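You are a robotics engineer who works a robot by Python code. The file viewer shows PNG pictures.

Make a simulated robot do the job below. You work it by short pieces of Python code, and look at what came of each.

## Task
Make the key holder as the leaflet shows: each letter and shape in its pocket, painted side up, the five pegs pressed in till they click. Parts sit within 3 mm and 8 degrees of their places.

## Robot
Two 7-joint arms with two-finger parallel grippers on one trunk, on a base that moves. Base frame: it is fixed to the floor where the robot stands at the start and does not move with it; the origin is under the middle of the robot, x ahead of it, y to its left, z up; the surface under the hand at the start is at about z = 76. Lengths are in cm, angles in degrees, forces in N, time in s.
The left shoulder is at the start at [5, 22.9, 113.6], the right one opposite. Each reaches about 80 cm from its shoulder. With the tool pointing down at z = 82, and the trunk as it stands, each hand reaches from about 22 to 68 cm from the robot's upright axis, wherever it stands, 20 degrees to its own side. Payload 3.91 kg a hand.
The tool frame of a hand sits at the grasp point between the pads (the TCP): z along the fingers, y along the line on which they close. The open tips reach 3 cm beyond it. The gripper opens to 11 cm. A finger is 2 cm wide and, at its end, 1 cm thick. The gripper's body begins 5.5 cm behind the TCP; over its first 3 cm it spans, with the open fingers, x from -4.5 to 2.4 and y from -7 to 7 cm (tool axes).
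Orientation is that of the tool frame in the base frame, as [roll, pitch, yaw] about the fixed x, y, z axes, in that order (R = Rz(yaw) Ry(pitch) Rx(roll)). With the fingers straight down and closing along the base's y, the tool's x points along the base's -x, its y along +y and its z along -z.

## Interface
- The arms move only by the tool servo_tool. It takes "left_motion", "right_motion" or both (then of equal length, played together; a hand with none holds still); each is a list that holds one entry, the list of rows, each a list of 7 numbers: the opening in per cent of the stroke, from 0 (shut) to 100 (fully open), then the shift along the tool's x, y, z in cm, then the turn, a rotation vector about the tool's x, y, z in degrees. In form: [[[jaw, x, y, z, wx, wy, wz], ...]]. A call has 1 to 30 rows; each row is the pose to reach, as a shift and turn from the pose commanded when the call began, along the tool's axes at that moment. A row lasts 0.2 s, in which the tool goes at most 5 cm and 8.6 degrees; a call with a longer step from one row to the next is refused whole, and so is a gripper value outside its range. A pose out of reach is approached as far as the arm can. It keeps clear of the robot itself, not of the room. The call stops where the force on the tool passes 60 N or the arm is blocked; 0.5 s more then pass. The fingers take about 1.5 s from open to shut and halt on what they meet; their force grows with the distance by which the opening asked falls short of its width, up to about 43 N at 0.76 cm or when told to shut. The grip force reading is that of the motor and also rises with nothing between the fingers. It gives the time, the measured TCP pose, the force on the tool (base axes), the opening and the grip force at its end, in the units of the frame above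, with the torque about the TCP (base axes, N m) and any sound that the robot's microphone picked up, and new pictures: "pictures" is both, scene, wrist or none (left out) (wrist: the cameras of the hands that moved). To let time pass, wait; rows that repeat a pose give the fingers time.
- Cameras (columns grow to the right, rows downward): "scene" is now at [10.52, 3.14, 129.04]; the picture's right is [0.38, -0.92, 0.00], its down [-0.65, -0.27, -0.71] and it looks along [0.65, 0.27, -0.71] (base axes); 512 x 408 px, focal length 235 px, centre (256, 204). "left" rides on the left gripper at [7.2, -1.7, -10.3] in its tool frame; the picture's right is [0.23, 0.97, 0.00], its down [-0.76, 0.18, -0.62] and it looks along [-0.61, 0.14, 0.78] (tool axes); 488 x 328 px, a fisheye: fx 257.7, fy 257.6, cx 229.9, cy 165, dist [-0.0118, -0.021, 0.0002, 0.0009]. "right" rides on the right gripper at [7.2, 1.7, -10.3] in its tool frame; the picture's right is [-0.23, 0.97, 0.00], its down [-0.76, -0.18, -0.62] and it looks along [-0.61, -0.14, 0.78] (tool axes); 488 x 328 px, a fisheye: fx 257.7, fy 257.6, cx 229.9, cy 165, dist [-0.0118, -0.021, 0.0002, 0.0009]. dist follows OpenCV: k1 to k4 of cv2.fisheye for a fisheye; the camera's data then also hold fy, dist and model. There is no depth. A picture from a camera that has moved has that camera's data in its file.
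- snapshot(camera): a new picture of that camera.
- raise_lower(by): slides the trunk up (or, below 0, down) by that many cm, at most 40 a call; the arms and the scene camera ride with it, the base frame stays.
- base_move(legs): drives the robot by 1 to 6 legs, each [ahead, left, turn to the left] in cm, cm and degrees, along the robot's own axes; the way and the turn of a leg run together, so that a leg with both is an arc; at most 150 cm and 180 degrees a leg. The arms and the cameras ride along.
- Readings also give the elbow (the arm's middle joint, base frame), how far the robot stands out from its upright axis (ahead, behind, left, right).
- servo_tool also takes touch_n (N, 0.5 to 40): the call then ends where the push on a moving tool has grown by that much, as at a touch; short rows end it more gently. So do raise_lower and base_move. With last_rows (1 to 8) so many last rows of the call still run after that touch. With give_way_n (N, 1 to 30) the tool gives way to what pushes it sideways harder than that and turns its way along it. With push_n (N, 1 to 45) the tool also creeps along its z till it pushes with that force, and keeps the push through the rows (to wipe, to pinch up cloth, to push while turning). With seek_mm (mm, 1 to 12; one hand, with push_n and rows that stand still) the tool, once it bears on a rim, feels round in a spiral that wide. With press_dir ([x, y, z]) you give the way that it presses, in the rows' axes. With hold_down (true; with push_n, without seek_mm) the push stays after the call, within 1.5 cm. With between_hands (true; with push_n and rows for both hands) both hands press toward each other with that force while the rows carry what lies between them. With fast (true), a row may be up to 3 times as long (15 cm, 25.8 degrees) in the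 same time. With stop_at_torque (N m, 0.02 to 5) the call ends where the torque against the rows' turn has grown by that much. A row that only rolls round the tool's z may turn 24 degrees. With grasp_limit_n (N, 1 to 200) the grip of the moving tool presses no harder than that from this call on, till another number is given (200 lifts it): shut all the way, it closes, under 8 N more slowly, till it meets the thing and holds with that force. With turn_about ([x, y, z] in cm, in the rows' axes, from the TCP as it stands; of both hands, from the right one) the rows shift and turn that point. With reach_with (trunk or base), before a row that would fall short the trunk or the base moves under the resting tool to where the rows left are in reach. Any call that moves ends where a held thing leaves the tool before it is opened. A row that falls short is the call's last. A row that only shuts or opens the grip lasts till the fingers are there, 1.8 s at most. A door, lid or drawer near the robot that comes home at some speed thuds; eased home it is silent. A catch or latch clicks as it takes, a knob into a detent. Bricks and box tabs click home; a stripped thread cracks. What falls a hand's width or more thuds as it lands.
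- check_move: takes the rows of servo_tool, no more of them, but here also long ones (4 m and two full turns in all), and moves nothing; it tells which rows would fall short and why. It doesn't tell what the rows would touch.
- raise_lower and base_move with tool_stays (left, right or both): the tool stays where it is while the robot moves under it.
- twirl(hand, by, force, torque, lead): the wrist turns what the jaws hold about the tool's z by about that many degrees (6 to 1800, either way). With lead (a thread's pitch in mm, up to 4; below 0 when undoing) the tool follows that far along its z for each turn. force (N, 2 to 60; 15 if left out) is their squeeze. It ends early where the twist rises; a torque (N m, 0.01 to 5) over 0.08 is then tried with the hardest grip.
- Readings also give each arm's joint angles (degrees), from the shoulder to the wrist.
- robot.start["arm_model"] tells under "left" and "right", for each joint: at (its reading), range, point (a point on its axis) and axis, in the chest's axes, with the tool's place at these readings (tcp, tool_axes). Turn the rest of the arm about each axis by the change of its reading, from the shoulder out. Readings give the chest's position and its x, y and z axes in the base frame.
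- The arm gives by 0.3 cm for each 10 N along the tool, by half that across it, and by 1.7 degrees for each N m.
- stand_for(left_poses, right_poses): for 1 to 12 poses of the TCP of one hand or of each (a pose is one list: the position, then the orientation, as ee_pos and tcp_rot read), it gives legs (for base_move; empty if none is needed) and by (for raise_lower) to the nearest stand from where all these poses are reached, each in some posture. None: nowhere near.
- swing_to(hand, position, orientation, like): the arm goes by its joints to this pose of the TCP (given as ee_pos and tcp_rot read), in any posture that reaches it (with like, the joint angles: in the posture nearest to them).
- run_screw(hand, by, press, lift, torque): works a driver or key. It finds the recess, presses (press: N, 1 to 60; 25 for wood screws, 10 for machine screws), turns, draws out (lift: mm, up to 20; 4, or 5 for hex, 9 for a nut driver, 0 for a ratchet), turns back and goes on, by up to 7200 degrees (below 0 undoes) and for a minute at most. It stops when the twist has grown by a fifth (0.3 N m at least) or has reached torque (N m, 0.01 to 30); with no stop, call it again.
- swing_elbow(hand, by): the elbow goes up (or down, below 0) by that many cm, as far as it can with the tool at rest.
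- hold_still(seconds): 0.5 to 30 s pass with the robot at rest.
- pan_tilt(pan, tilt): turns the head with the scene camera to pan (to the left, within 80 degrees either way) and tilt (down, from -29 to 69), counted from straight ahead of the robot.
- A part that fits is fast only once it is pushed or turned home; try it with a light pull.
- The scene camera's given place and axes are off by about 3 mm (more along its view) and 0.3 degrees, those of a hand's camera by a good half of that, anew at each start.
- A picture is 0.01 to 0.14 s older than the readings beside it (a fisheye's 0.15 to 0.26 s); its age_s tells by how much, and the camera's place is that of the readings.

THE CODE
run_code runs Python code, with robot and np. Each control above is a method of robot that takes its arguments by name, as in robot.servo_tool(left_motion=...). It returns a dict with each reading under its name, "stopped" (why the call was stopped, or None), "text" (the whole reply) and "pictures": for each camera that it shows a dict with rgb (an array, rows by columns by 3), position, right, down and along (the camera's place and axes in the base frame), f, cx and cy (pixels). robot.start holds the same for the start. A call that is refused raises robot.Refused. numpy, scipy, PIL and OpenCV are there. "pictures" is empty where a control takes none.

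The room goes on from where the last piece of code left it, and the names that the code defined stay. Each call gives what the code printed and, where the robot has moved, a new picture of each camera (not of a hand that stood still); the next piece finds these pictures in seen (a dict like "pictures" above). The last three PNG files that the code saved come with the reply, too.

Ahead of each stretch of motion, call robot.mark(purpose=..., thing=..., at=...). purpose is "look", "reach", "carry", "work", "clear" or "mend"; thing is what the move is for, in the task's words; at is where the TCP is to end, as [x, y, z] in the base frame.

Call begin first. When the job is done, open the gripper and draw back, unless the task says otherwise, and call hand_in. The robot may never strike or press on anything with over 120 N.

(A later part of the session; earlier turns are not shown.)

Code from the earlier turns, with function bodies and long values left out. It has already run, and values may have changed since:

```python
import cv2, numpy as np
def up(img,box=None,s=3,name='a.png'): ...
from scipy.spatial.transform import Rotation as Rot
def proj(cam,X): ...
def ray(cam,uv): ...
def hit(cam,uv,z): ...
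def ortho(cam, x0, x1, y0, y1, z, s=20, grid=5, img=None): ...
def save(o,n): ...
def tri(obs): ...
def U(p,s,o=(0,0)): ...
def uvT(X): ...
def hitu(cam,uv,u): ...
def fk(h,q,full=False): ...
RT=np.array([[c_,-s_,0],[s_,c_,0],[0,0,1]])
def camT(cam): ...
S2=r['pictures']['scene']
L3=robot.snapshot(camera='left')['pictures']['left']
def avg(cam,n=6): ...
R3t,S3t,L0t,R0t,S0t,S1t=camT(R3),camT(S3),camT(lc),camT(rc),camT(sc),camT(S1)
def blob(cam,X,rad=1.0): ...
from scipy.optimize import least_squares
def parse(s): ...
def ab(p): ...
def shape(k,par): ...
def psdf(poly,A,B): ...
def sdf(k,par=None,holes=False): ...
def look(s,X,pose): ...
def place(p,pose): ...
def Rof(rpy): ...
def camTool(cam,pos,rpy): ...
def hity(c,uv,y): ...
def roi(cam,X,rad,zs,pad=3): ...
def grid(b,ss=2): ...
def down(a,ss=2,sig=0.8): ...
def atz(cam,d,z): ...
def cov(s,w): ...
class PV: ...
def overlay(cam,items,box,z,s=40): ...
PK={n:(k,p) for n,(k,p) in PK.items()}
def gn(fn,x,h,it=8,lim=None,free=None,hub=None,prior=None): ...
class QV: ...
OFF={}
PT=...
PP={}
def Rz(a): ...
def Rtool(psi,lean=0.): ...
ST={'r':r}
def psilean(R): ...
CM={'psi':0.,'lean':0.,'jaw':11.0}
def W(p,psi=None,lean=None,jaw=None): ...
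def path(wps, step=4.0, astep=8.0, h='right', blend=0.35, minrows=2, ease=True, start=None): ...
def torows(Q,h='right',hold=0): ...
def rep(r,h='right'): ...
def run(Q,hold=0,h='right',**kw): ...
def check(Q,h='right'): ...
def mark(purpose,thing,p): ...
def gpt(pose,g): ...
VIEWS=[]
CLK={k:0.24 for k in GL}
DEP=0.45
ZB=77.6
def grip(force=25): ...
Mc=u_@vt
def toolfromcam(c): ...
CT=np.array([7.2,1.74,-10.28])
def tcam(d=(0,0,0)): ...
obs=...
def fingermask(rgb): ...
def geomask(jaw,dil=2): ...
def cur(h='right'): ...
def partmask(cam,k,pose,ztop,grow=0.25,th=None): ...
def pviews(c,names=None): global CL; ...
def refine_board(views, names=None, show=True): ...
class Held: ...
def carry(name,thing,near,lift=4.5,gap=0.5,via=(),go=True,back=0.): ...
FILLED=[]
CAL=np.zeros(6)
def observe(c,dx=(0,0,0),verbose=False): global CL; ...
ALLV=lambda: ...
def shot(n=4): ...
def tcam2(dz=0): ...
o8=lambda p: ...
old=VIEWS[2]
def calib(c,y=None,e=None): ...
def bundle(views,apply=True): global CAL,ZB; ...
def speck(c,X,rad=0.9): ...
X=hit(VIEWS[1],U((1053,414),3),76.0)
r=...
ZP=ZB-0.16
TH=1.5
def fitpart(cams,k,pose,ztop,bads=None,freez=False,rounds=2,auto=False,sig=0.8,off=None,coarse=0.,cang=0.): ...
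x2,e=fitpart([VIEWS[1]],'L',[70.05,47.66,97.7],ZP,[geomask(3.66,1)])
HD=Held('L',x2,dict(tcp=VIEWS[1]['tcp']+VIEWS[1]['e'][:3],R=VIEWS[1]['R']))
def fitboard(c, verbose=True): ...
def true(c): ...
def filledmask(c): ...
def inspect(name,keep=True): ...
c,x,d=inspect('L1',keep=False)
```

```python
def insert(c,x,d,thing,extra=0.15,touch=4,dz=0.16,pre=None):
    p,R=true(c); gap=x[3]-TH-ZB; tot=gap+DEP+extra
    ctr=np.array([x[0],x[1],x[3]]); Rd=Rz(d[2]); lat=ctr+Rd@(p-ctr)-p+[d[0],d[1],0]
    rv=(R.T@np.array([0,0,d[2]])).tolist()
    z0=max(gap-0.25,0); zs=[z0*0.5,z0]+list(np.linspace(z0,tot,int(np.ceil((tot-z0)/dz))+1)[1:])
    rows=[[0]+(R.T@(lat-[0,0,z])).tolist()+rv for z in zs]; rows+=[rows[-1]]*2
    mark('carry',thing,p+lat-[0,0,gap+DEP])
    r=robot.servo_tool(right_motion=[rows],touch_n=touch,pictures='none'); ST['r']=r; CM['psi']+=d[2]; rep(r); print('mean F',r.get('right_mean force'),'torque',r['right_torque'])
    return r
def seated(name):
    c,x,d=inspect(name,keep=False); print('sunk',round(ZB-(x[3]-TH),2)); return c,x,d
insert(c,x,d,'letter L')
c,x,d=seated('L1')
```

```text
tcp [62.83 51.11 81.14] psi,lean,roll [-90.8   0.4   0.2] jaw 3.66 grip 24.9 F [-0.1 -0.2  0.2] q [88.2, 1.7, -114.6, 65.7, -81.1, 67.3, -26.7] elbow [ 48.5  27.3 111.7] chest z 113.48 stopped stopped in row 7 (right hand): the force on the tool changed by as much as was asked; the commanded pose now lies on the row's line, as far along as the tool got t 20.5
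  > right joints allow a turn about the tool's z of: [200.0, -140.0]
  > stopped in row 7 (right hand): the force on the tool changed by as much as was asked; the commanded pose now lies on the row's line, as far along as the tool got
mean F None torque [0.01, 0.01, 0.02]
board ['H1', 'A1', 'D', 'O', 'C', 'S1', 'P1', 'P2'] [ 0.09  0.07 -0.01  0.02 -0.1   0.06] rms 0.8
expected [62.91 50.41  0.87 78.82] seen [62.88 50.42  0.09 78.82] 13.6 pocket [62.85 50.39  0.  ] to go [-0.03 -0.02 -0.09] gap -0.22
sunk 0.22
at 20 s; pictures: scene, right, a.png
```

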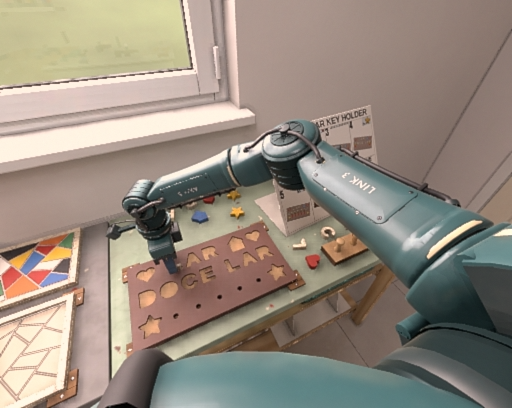

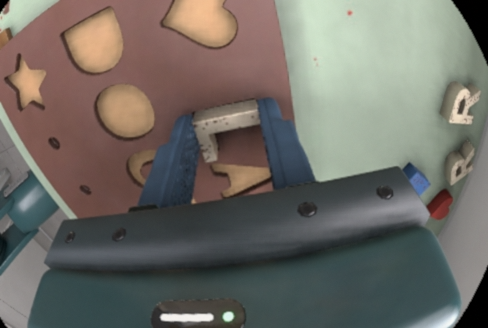

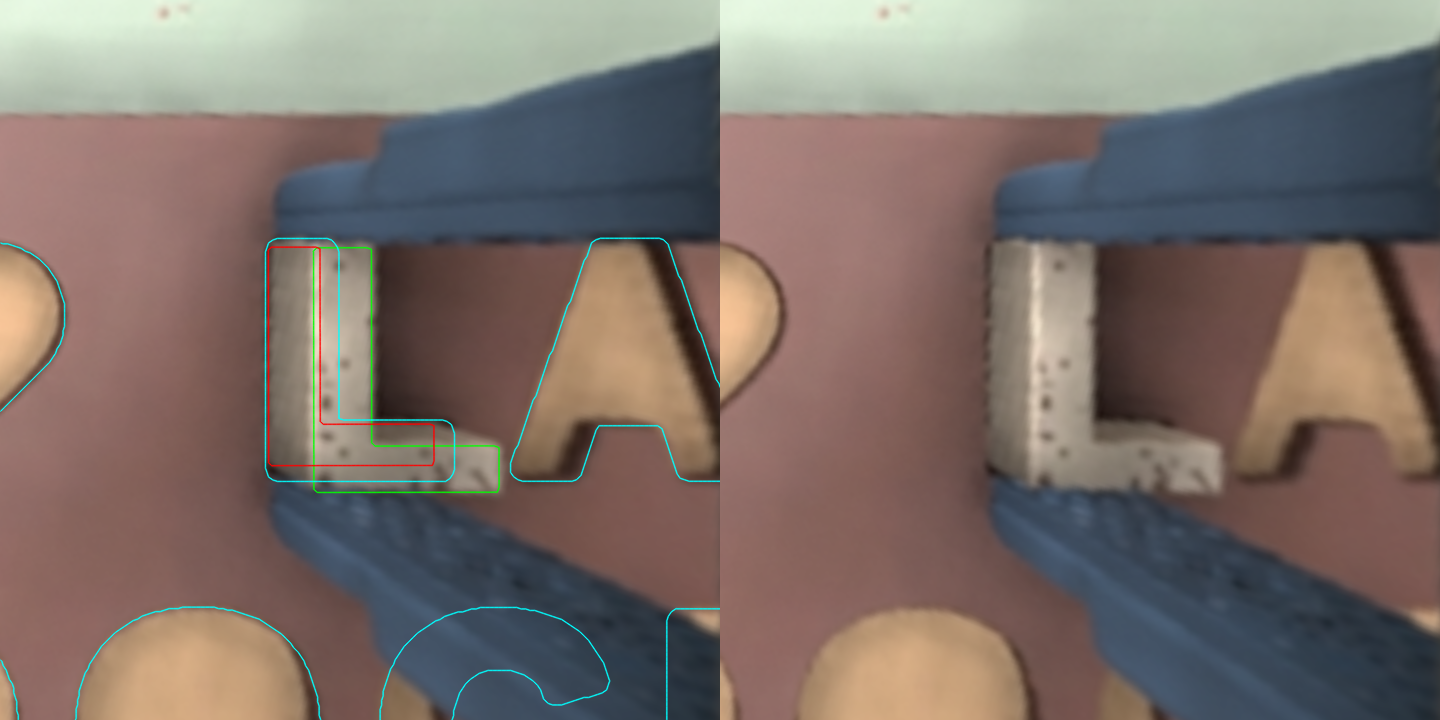

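```python
def release(thing,w=None,more=0.7):
    p,R=cur(); w=ST['r']['right_grip_width']+more if w is None else w
    mark('clear',thing,p)
    r=robot.servo_tool(right_motion=[[[w/11*100,0,0,0,0,0,0]]*3],pictures='none'); ST['r']=r; CM['jaw']=w; rep(r)
cb,xb=c,x
release('letter L')
c=shot(); c['bad']=c['bad']|partmask(c,'L',xb[:3],xb[3],0.45); fitboard(c)
x,e=fitpart([c],'L',xb[:3],xb[3],[geomask(c['jaw'],1)]); print(xb,x,e)
box=(58,68,45,55); save(np.hstack([overlay(cb,[],box,ZB,70),overlay(c,[],box,ZB,70)]),'a.png')
cL=c
```

```text
tcp [63.04 51.16 81.2 ] psi,lean,roll [-90.7   0.4   0.2] jaw 4.37 grip 0.1 F [-0.7 -0.2 -0.9] q [88.1, 1.5, -114.5, 65.1, -81.0, 67.4, -27.0] elbow [ 48.1  27.6 111.4] chest z 113.49 stopped None t 21.2
  > right joints allow a turn about the tool's z of: [200.0, -140.0]
board ['H1', 'A1', 'D', 'O', 'C', 'S1', 'P1', 'P2'] [ 0.04  0.07 -0.05  0.03 -0.11  0.03] rms 0.78
[62.88437832 50.41547729  0.0920316  78.82018582] [62.91377844 50.62497897 -0.48818883 78.82018582] 11.401108338572302
at 21 s; pictures: scene, right, a.png
```

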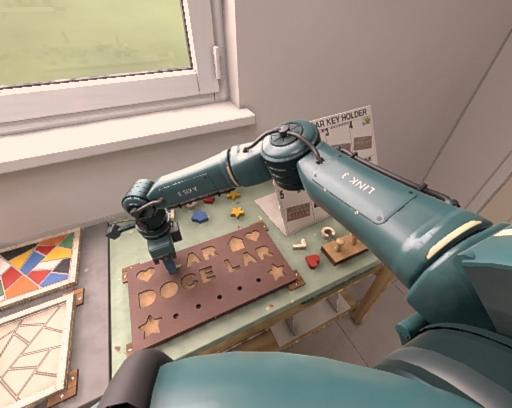

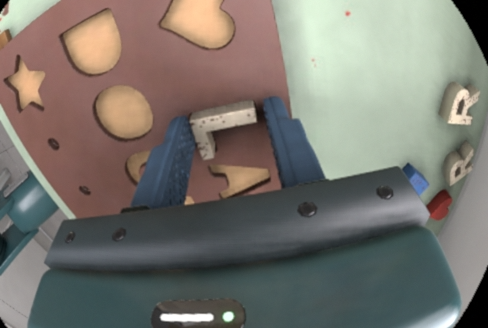

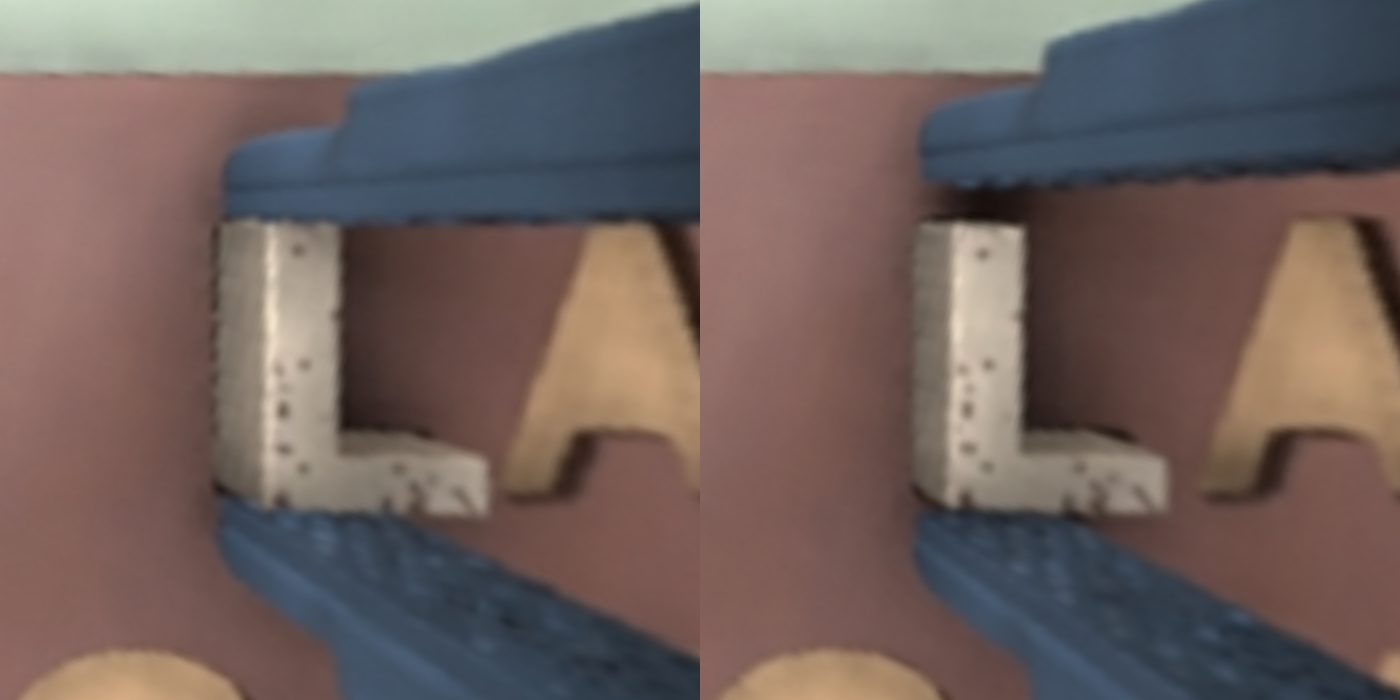

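```python
FILLED.append('L1')
sA=lambda p:U(p,5); sB=lambda p:U(p,3); sC=lambda p:U(p,8,(245,105))
for nm,a,b in (('sill front top',sA((1238,462)),sC((80,90))),('sill front bottom',sA((1238,498)),sC((80,148))),('sill back',sA((1255,425)),sB((747,324)))):
    X,e=tri([(S0t,a),(S3t,b)]); print(nm,X.round(1),e)
X,e=tri([(S0t,U((190,120),7,(200,90))),(S3t,sC((130,235)))]); print('leaflet top-left',X.round(1),e)
print('leaflet foot',hit(S3t,sC((335,1060)),76).round(1),hit(S3t,sC((1088,690)),76).round(1),hit(S3t,sC((70,768)),76).round(1))
up(cL['rgb'],(0,120,110,328),6,'a.png'); up(cL['rgb'],(380,60,488,260),6,'b.png')
save(ortho(cL,72,92,28,58,ZP,45,grid=2),'c.png')
```

```text
sill front top [ 86.2  16.8 102. ] [array([ 0., -0.]), array([0. , 0.1])]
sill front bottom [86.1 16.9 99.8] [array([ 0., -0.]), array([0., 0.])]
sill back [ 90.9  16.6 102.7] [array([ 0. , -0.3]), array([0. , 0.3])]
leaflet top-left [ 74.6  20.3 101.8] [array([ 0. , -0.3]), array([0. , 0.3])]
leaflet foot [59.6 18.9 76. ] [ 63.9 -23.   76. ] [78.5 20.9 76. ]
at 21 s; pictures: a.png, b.png, c.png
```

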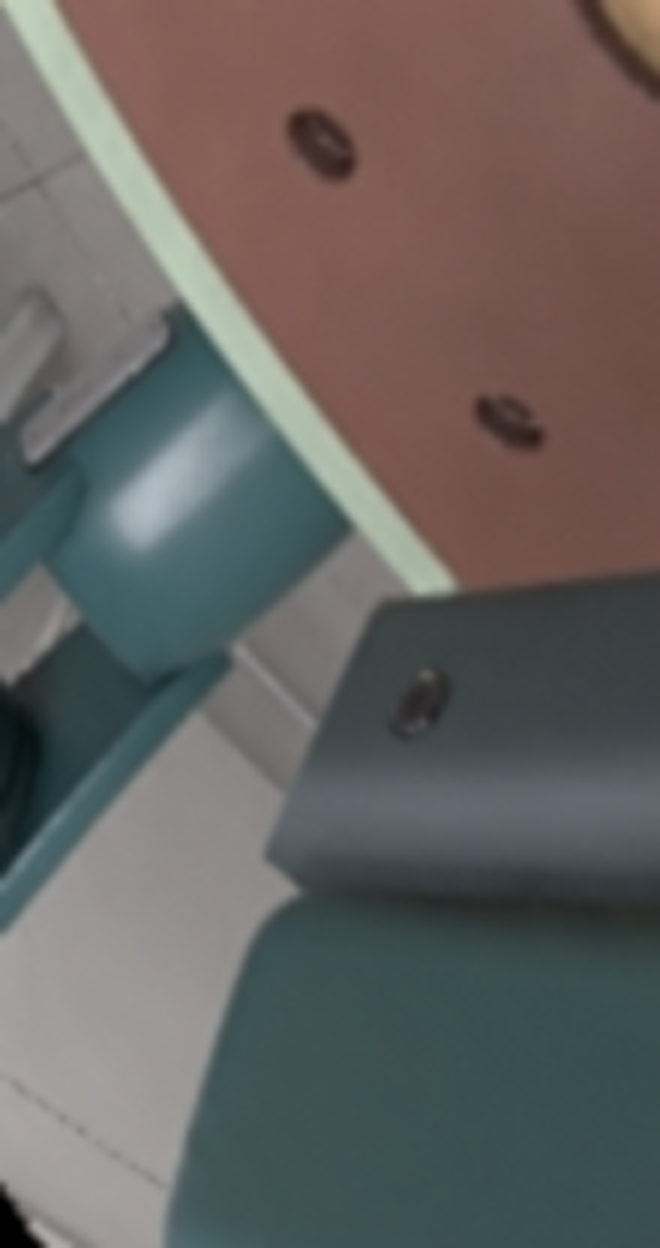

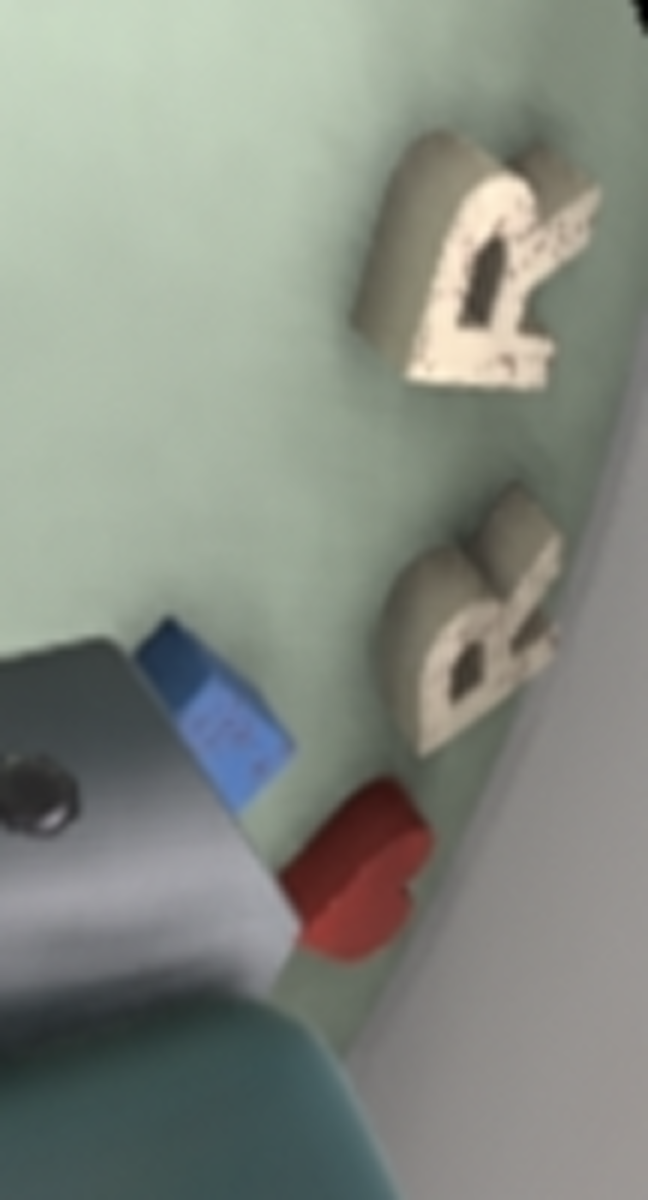

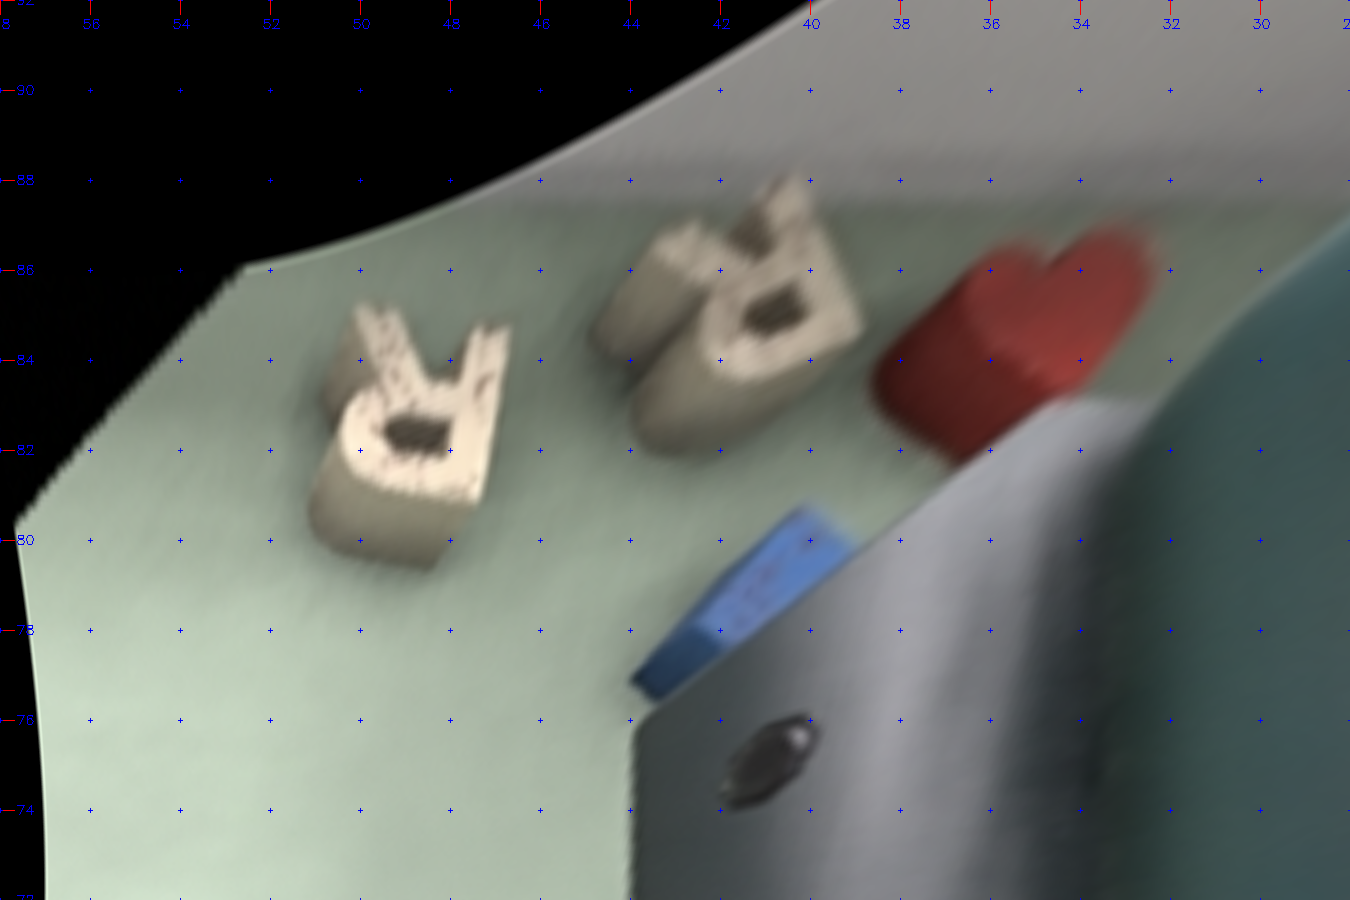

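```python
for n,p in (('Ra',(82.5,48.4,172)),('Rb',(85.2,41.3,205)),('Hb',(84.5,34.6,5))):
    k=PT[n][0]; y=np.r_[p,77.65,1.6]
    for it in range(2):
        vs=[QV(cc,k,y[:3],y[3],geomask(cc['jaw'],1),band=.5) for cc in (cL,R0t)]
        y,r=gn(lambda y:np.concatenate([v.res(y[:3],y[3],th=y[4],off=OFF[k]) for v in vs]),y,[.025,.025,.8,.05,.05],it=12)
    print(n,y.round(2),r.std().round(1)); PP[n]=y[:4]
for px in ((20,205),(55,207),(30,172),(25,232)):
    d=ray(cL,np.array(px,float)); print(px,[ (cL['position']+d*(v-cL['position'][1])/d[1]).round(0).tolist() for v in (56,49.5,43)])
y=np.r_[62.87,50.42,0,78.5,1.1]
vs=[QV(cL,'L',y[:3],y[3],geomask(cL['jaw'],1),band=.5)]
y,r=gn(lambda y:np.concatenate([v.res(y[:3],y[3],th=y[3]-ZB,off=OFF['L']) for v in vs]),y,[.025,.025,.8,.05,.05],it=12,free=[0,1,2,3]); print('seated L',y.round(2),ZB)
```

```text
Ra [ 82.85  48.8  169.74  77.51   1.5 ] 8.5
Rb [ 85.46  41.29 204.01  77.48   1.41] 7.0
Hb [84.73 34.5   8.25 77.42  1.45] 2.9
(20, 205) [[59.0, 56.0, 88.0], [43.0, 50.0, 80.0], [27.0, 43.0, 72.0]]
(55, 207) [[61.0, 56.0, 89.0], [50.0, 50.0, 81.0], [38.0, 43.0, 74.0]]
(30, 172) [[59.0, 56.0, 87.0], [40.0, 50.0, 75.0], [21.0, 43.0, 62.0]]
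(25, 232) [[60.0, 56.0, 89.0], [47.0, 50.0, 83.0], [34.0, 43.0, 78.0]]
seated L [62.91 50.57 -0.56 78.72  1.1 ] 77.541103328628
at 21 s; pictures: none, as the robot has not moved
```

```python
ZP=77.47; DEP=0.53; ZT=ZP-TH
def boxpts(lo,hi,n=2):
    return np.array([[x,y,z] for x in np.linspace(lo[0],hi[0],n) for y in np.linspace(lo[1],hi[1],n) for z in np.linspace(lo[2],hi[2],n)])
def handboxes(n=2):
    return [boxpts((-4.5,-7,-8.5),(2.4,7,-5.5),n),boxpts((-4.5,-7.2,-12),(3.2,7.2,-8),n),CT+boxpts((-2.1,-2.1,-3.3),(2.1,2.1,0),n)@Mc,boxpts((-4,-4,-23.5),(4,4,-12),n)]
def drawhand(cam,p,R,box,s):
    o=cv2.resize(cam['rgb'][box[1]:box[3],box[0]:box[2]],None,fx=s,fy=s,interpolation=cv2.INTER_CUBIC)
    for B in handboxes():
        q=(proj(cam,p+B@R.T)-box[:2]+.5)*s-.5
        for i in range(8):
            for j in (1,2,4):
                if not i&j: cv2.line(o,tuple(q[i].astype(int)),tuple(q[i|j].astype(int)),(255,255,0),1)
    return o
Sn=camT(avg('scene',3))
save(np.hstack([drawhand(S3t,R3t['tcp'],R3t['R'],(0,50,200,260),4),drawhand(Sn,*true(cL),(90,170,210,275),8)]),'a.png')
save(drawhand(S0t,R0t['tcp'],R0t['R'],(270,20,420,230),5),'b.png')
```

```text
at 21 s; pictures: a.png, b.png
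```

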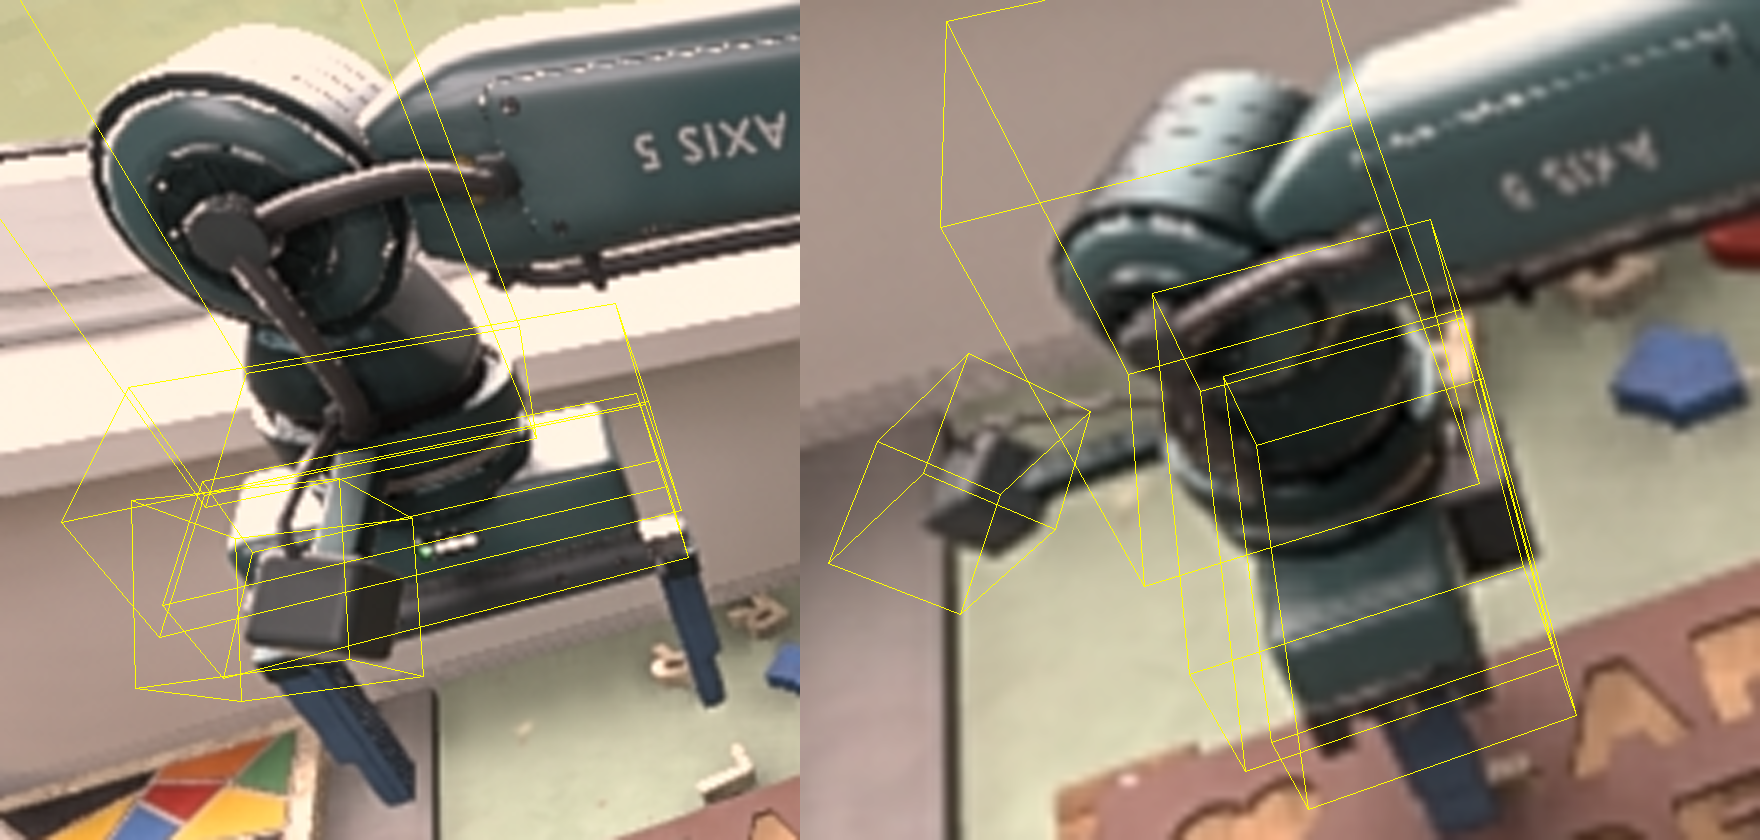

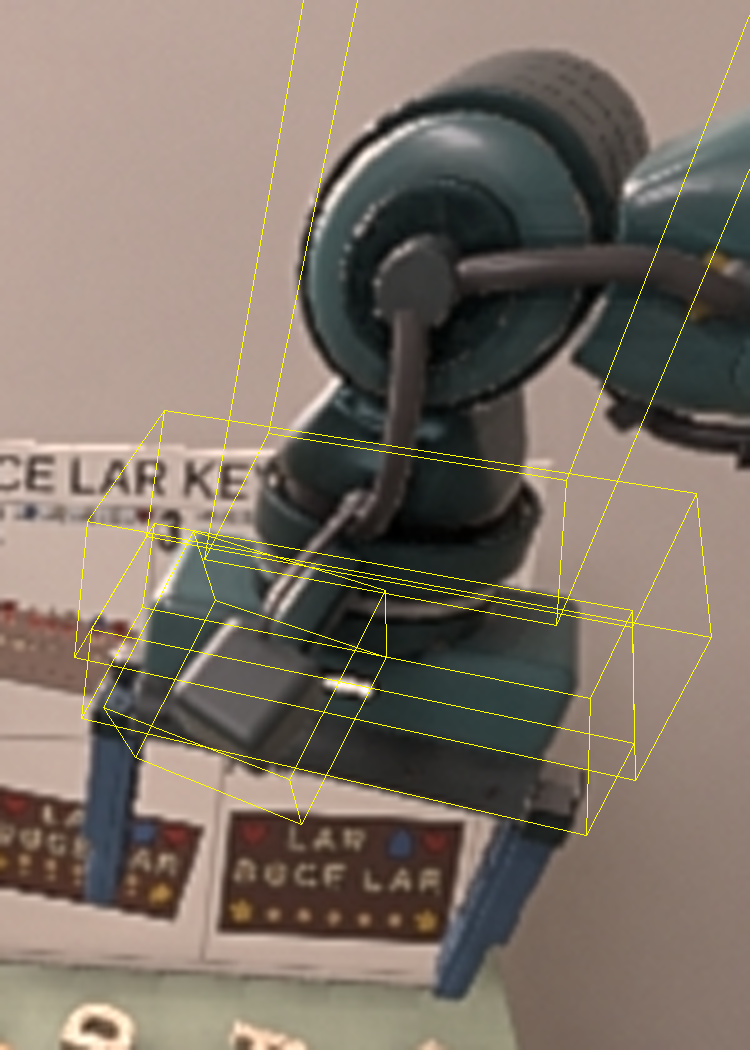

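```python
print([hit(tcam2(),uv,3.)[:2].round(2).tolist() for w,sy,sx,uv in obs[:6]])
def handpts(jaw):
    t=np.linspace(0,2*np.pi,12,endpoint=False); yb=max(6.0,jaw/2+1.7)
    P_=[boxpts((-4.5,-yb,-10.5),(2.6,yb,-5.5),5),CT+boxpts((-1.4,-1.4,-2.6),(1.4,1.4,0),2)@Mc,boxpts((-1,-jaw/2-1.9,-5.5),(1,jaw/2+1.9,0.5),3),boxpts((-1,-jaw/2-1.2,3),(1,jaw/2+1.2,3),2)]
    P_+=[np.stack([4*np.cos(t),4*np.sin(t),np.full(12,z)],1) for z in(-12,-15,-18,-21,-23)]
    return np.vstack(P_)
LA,LB,LC=np.array([59.6,18.9,76]),np.array([63.9,-23,76]),np.array([74.6,20.3,101.8])
Le1=(LB-LA)/np.linalg.norm(LB-LA); Le2=LC-LA; Le2-=Le1*(Le2@Le1); Lh=np.linalg.norm(Le2); Le2/=Lh; Lw=np.linalg.norm(LB-LA); Ln=np.cross(Le1,Le2)
def dbox(X,lo,hi): return np.linalg.norm(np.maximum(np.maximum(np.array(lo)-X,X-np.array(hi)),0),axis=-1)
def dleaf(X):
    Y=np.stack([(X-LA)@Le1,(X-LA)@Le2,(X-LA)@Ln],-1); return dbox(Y,(0,0,-.2),(Lw,Lh,.2))
def clearance(Q,zs=None):
    zs=ST['r']['chest position'][2] if zs is None else zs
    x,y,hd=ST['r']['robot x, y, heading']; S=RT.T@(np.array([x,y,zs])+Rz(hd)@[5,-22.9,0])
    out=[]
    for q in Q:
        R=Rtool(q[3],q[4]); X=q[:3]+handpts(q[5] if q[5]>0 else 4.)@R.T; Wc=q[:3]-19*R[:,2]
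        arm=Wc+(S-Wc)*np.linspace(0,.5,12)[:,None]
        out.append([90.4-X[:,0].max(),dbox(X,(86.1,16.6,99.7),(95,200,102.8)).min(),dleaf(X).min(),dleaf(arm).min()-4.2,dbox(X,(47,-14.2,76),(50,11.3,82.4)).min(),60.9-np.linalg.norm(Wc-S)])
    print('least room: wall,sill,leaflet(hand),leaflet(arm),pegs,reach',np.min(out,0).round(1))
FX=0.0
def grasp_pose(x,g,psi,lean,h=0.85,s=0.4):
    # g: point of the part (a,b) on the line between the contacts; h: depth of the lowest finger corner under the part's top
    G=gpt(x,g); R=Rtool(psi,lean); ex=Rtool(psi,0)[:,0]
    if abs(lean)<3: return np.r_[G,ZP-h]-R@[0,0,3.]
    sg=np.sign(lean); s=0.93 if abs(lean)<13 and s==0.4 else s
    return np.r_[G,ZP-h]+ex*sg*s-R@[sg*0.93,0,3.]
p0,R0_=cur()
mark('clear','letter L',p0+[0,0,4])
run(path([W(p0+[0,0,4])],step=3.5))
mark('reach','heart',p0+[0,0,4])
r=robot.raise_lower(by=-9.5,tool_stays='right'); ST['r']=r; rep(r)
c=shot(); c['bad']|=filledmask(c); fitboard(c); VIEWS.append(c)
y=np.r_[62.87,50.45,0,78.5,1.0]
vs=[QV(cc,'L',y[:3],y[3],geomask(cc['jaw'],1),band=.5) for cc in (cL,c)]
y,r=gn(lambda y:np.concatenate([v.res(y[:3],y[3],th=y[3]-ZB,off=OFF['L']) for v in vs]),y,[.025,.025,.8,.05,.05],it=12,free=[0,1,2,3]); print('seated L',y.round(2),ZB)
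save(overlay(c,[(k,p,ZB,CLK[k],(0,255,255)) for k,p in PK.values()],(52,68,40,62),ZB,60),'a.png')
xh=PP['Hb']; ps,le=xh[2]-180,-25
pg=grasp_pose(xh,(0.72,0),ps,le); ph=pg-4*Rtool(ps,le)[:,2]; print(pg,ph)
Q=path([W(ph+[-6,3,2],ps+10,le+5,5.8),W(ph,ps,le,5.8)]); check(np.vstack([Q,np.r_[pg,ps,le,5.8]])); clearance(np.vstack([Q,np.r_[pg,ps,le,5.8]]))
```

```text
[[0.81, -5.54], [-0.95, -5.57], [0.88, 5.6], [-1.04, 5.62], [0.88, -5.56], [-0.97, -5.53]]
tcp [63.   51.25 85.22] psi,lean,roll [-90.7   0.3   0.2] jaw 4.37 grip 0.1 F [-0.2 -0.1 -0.6] q [92.3, 3.0, -112.3, 68.3, -79.3, 70.7, -26.2] elbow [ 48.7  26.9 114.1] chest z 113.48 stopped None t 22.1
  > right joints allow a turn about the tool's z of: [200.0, -140.0]
tcp [63.01 51.25 85.25] psi,lean,roll [-90.8   0.3   0.2] jaw 4.37 grip 0.0 F [ 0.6 -1.1  0.7] q [101.3, 5.0, -107.1, 71.2, -73.9, 79.1, -26.3] elbow [ 48.1  25.9 109.4] chest z 103.99 stopped None t 24.2
board ['H1', 'A1', 'R1', 'D', 'O', 'C', 'E', 'S1', 'P1', 'P2'] [ 0.12  0.03 -0.11 -0.06 -0.1   0.05] rms 1.02
seated L [62.93 50.53 -0.59 78.65  1.  ] 77.541103328628
[84.62556664 34.48146467 79.73195834] [82.95260822 34.23875242 83.35718949]
check: every row is in reach
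least room: wall,sill,leaflet(hand),leaflet(arm),pegs,reach [ 1.3  1.4  8.6  8.3 30.2  0.9]
at 24 s; pictures: scene, right, left, a.png
```

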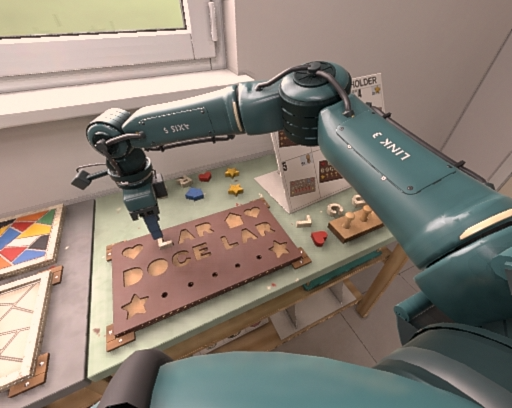

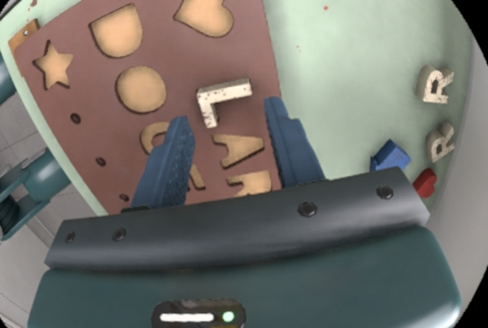

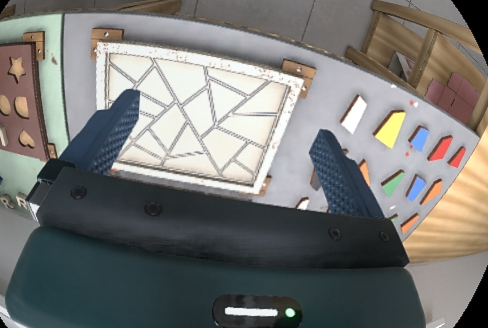

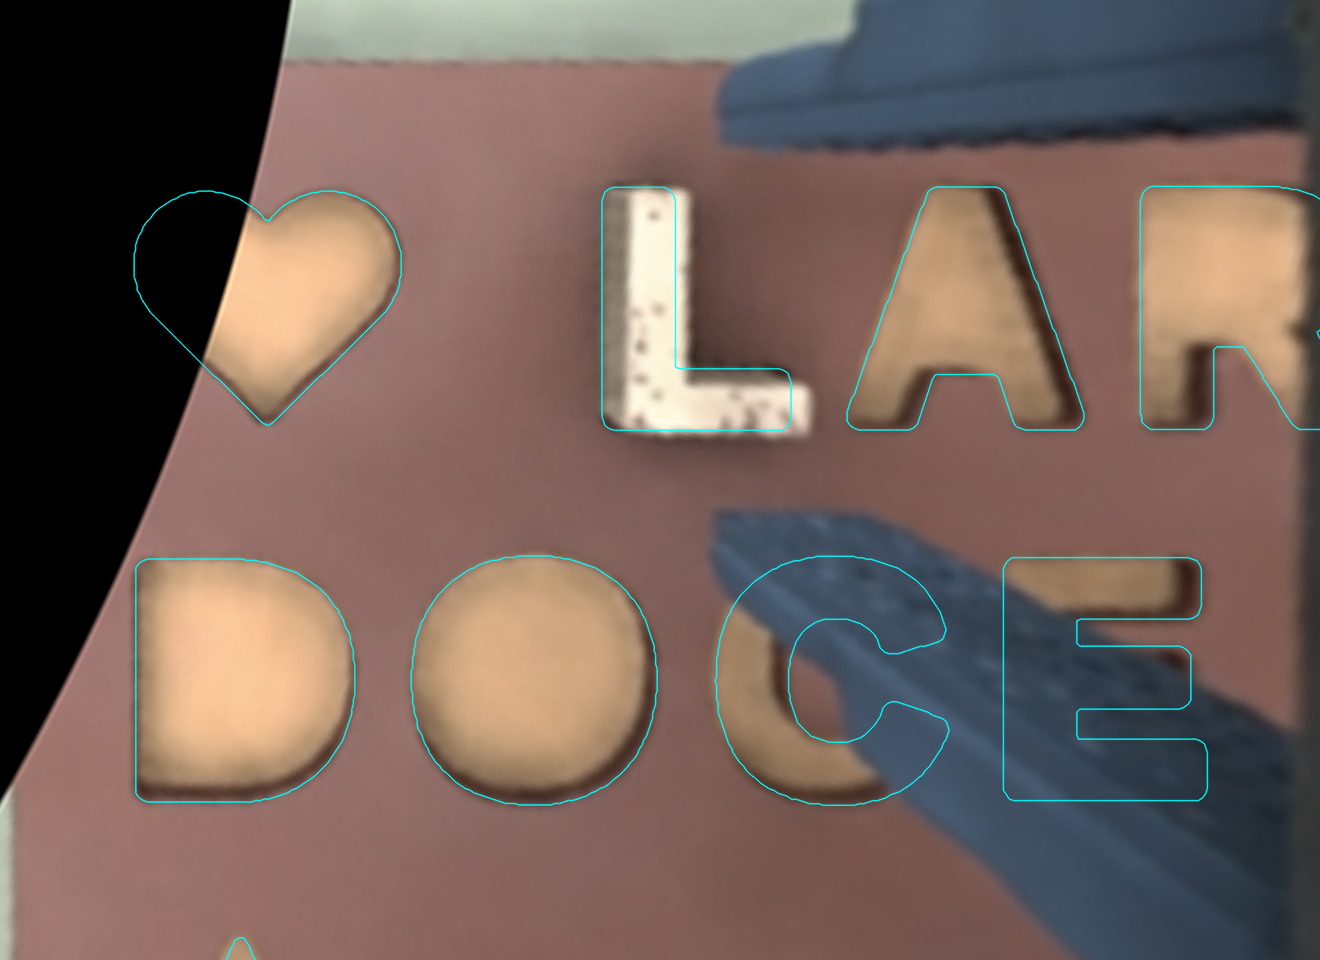

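```python
le=-29
pg=grasp_pose(xh,(0.72,0),ps,le); ph=pg-4*Rtool(ps,le)[:,2]
Q=path([W(ph+[-6,3,1.5],ps+10,le+3,5.8),W(ph,ps,le,5.8)]); clearance(np.vstack([Q,np.r_[pg,ps,le,5.8]]))
mark('reach','heart',ph)
run(Q,hold=2)
c=shot(); up(c['rgb'],None,3,'b.png')
def seepart(c,k,x0,others=(),coarse=0.4,cang=6):
    x,e=fitpart([c],k,x0[:3],ZP,[geomask(c['jaw'],1)],coarse=coarse,cang=cang); print('part',x.round(2),round(e,1))
    box=(x[0]-6,x[0]+6,x[1]-6,x[1]+6)
    save(np.hstack([overlay(c,[(k,x[:3],ZP,OFF[k],(0,255,0)),(k,x[:3],ZP-TH,OFF[k],(255,0,0))],box,ZP,60),overlay(c,[],box,ZP,60)]),'a.png')
    return x
xh=seepart(c,'heart',xh); cH=c
```

```text
least room: wall,sill,leaflet(hand),leaflet(arm),pegs,reach [ 2.5  1.6  8.4  8.3 28.8  2.3]
tcp [82.58 34.19 83.14] psi,lean,roll [-171.4  -29.2   -0.1] jaw 5.77 grip 0.1 F [-0.6 -0.1 -1.1] q [95.9, 17.5, -113.7, 52.2, -86.0, 50.2, 29.4] elbow [ 47.5  18.9 106.2] chest z 103.89 stopped None t 27.3
  > right joints allow a turn about the tool's z of: [140.0, -200.0]
part [84.55 34.57  9.42 77.47] 6.0
at 27 s; pictures: scene, right, b.png, a.png
```

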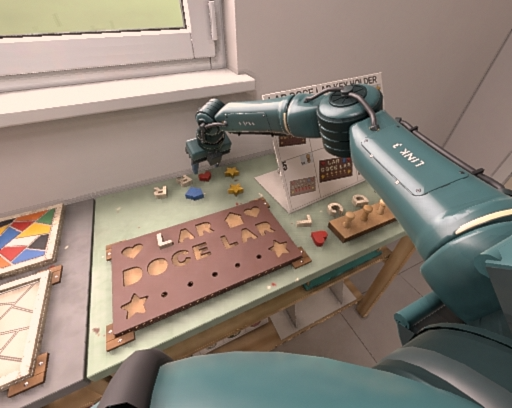

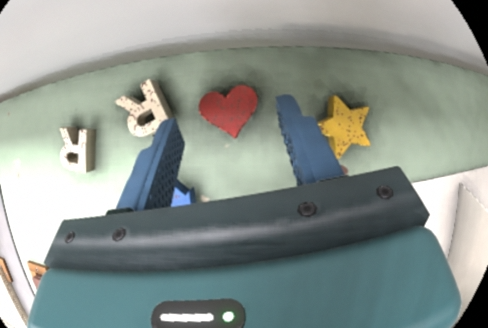

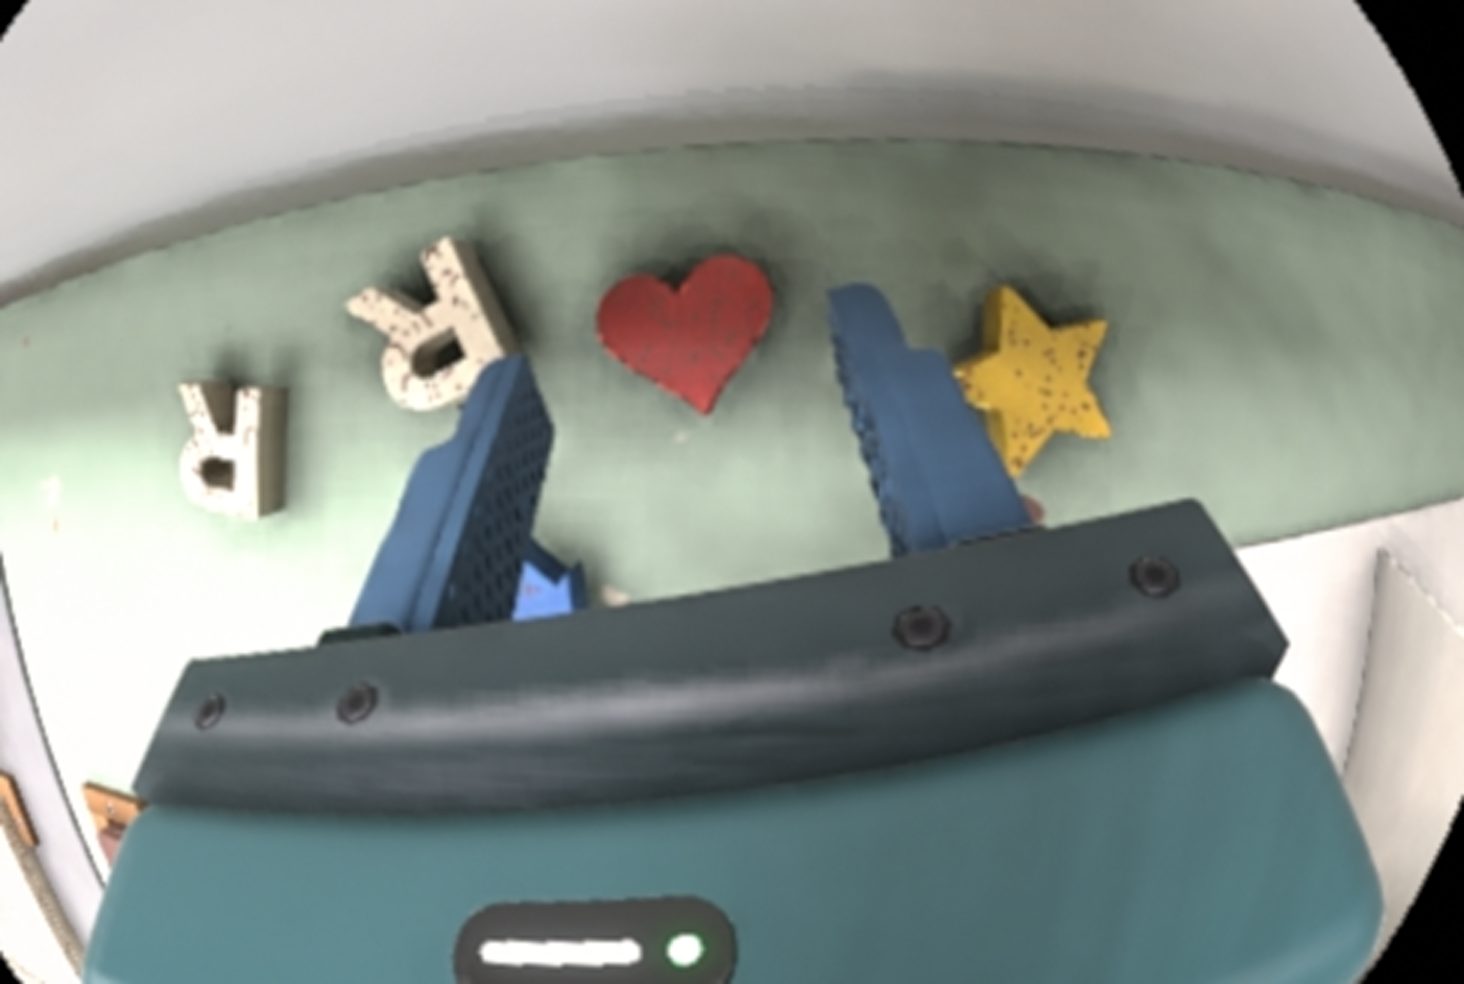

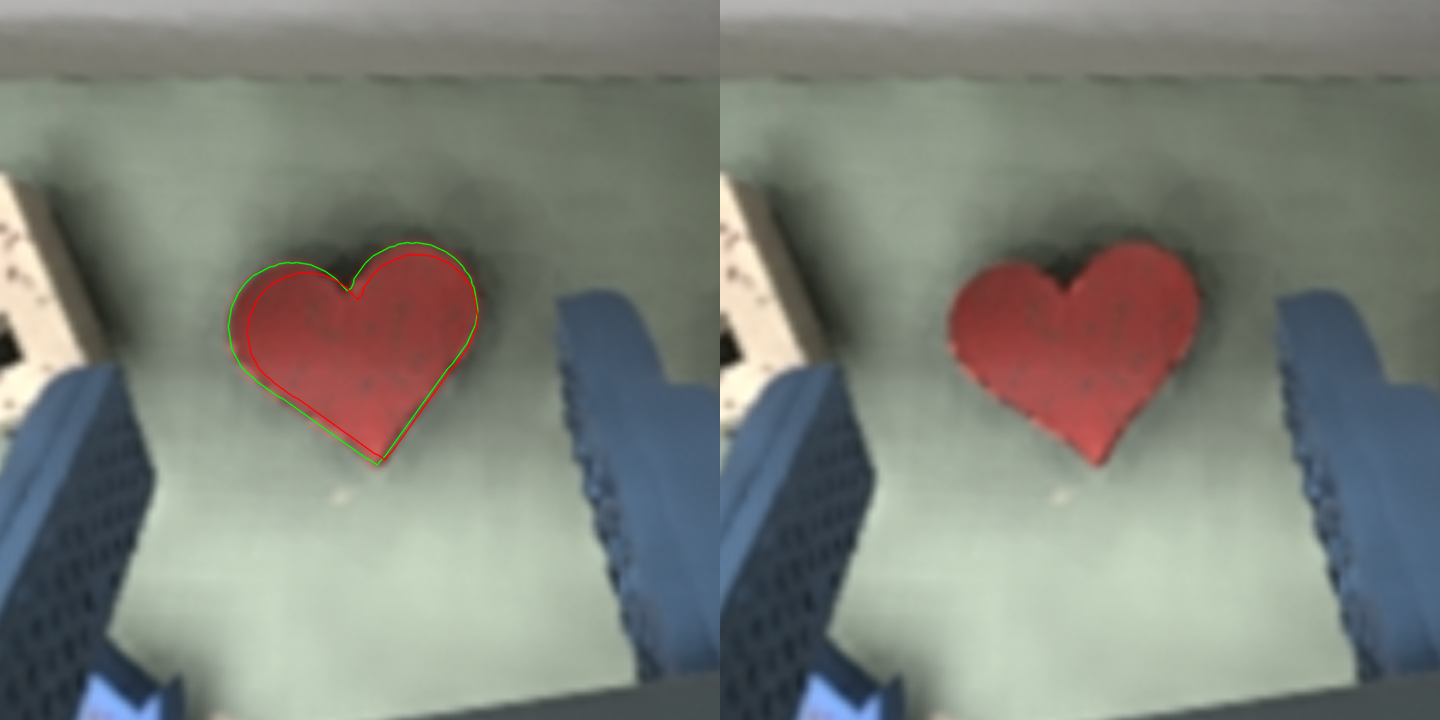

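```python
save(ortho(cH,60,95,-30,70,76.5,14),'a.png')
Ln_=camT(avg('left',3))
save(np.vstack([ortho(camT(L3),38,92,55,150,76.5,13),ortho(S1t,38,92,55,150,76.5,13)]),'b.png')
up(S2['rgb'],None,3,'c.png')
```

```text
at 27 s; pictures: a.png, b.png, c.png
```

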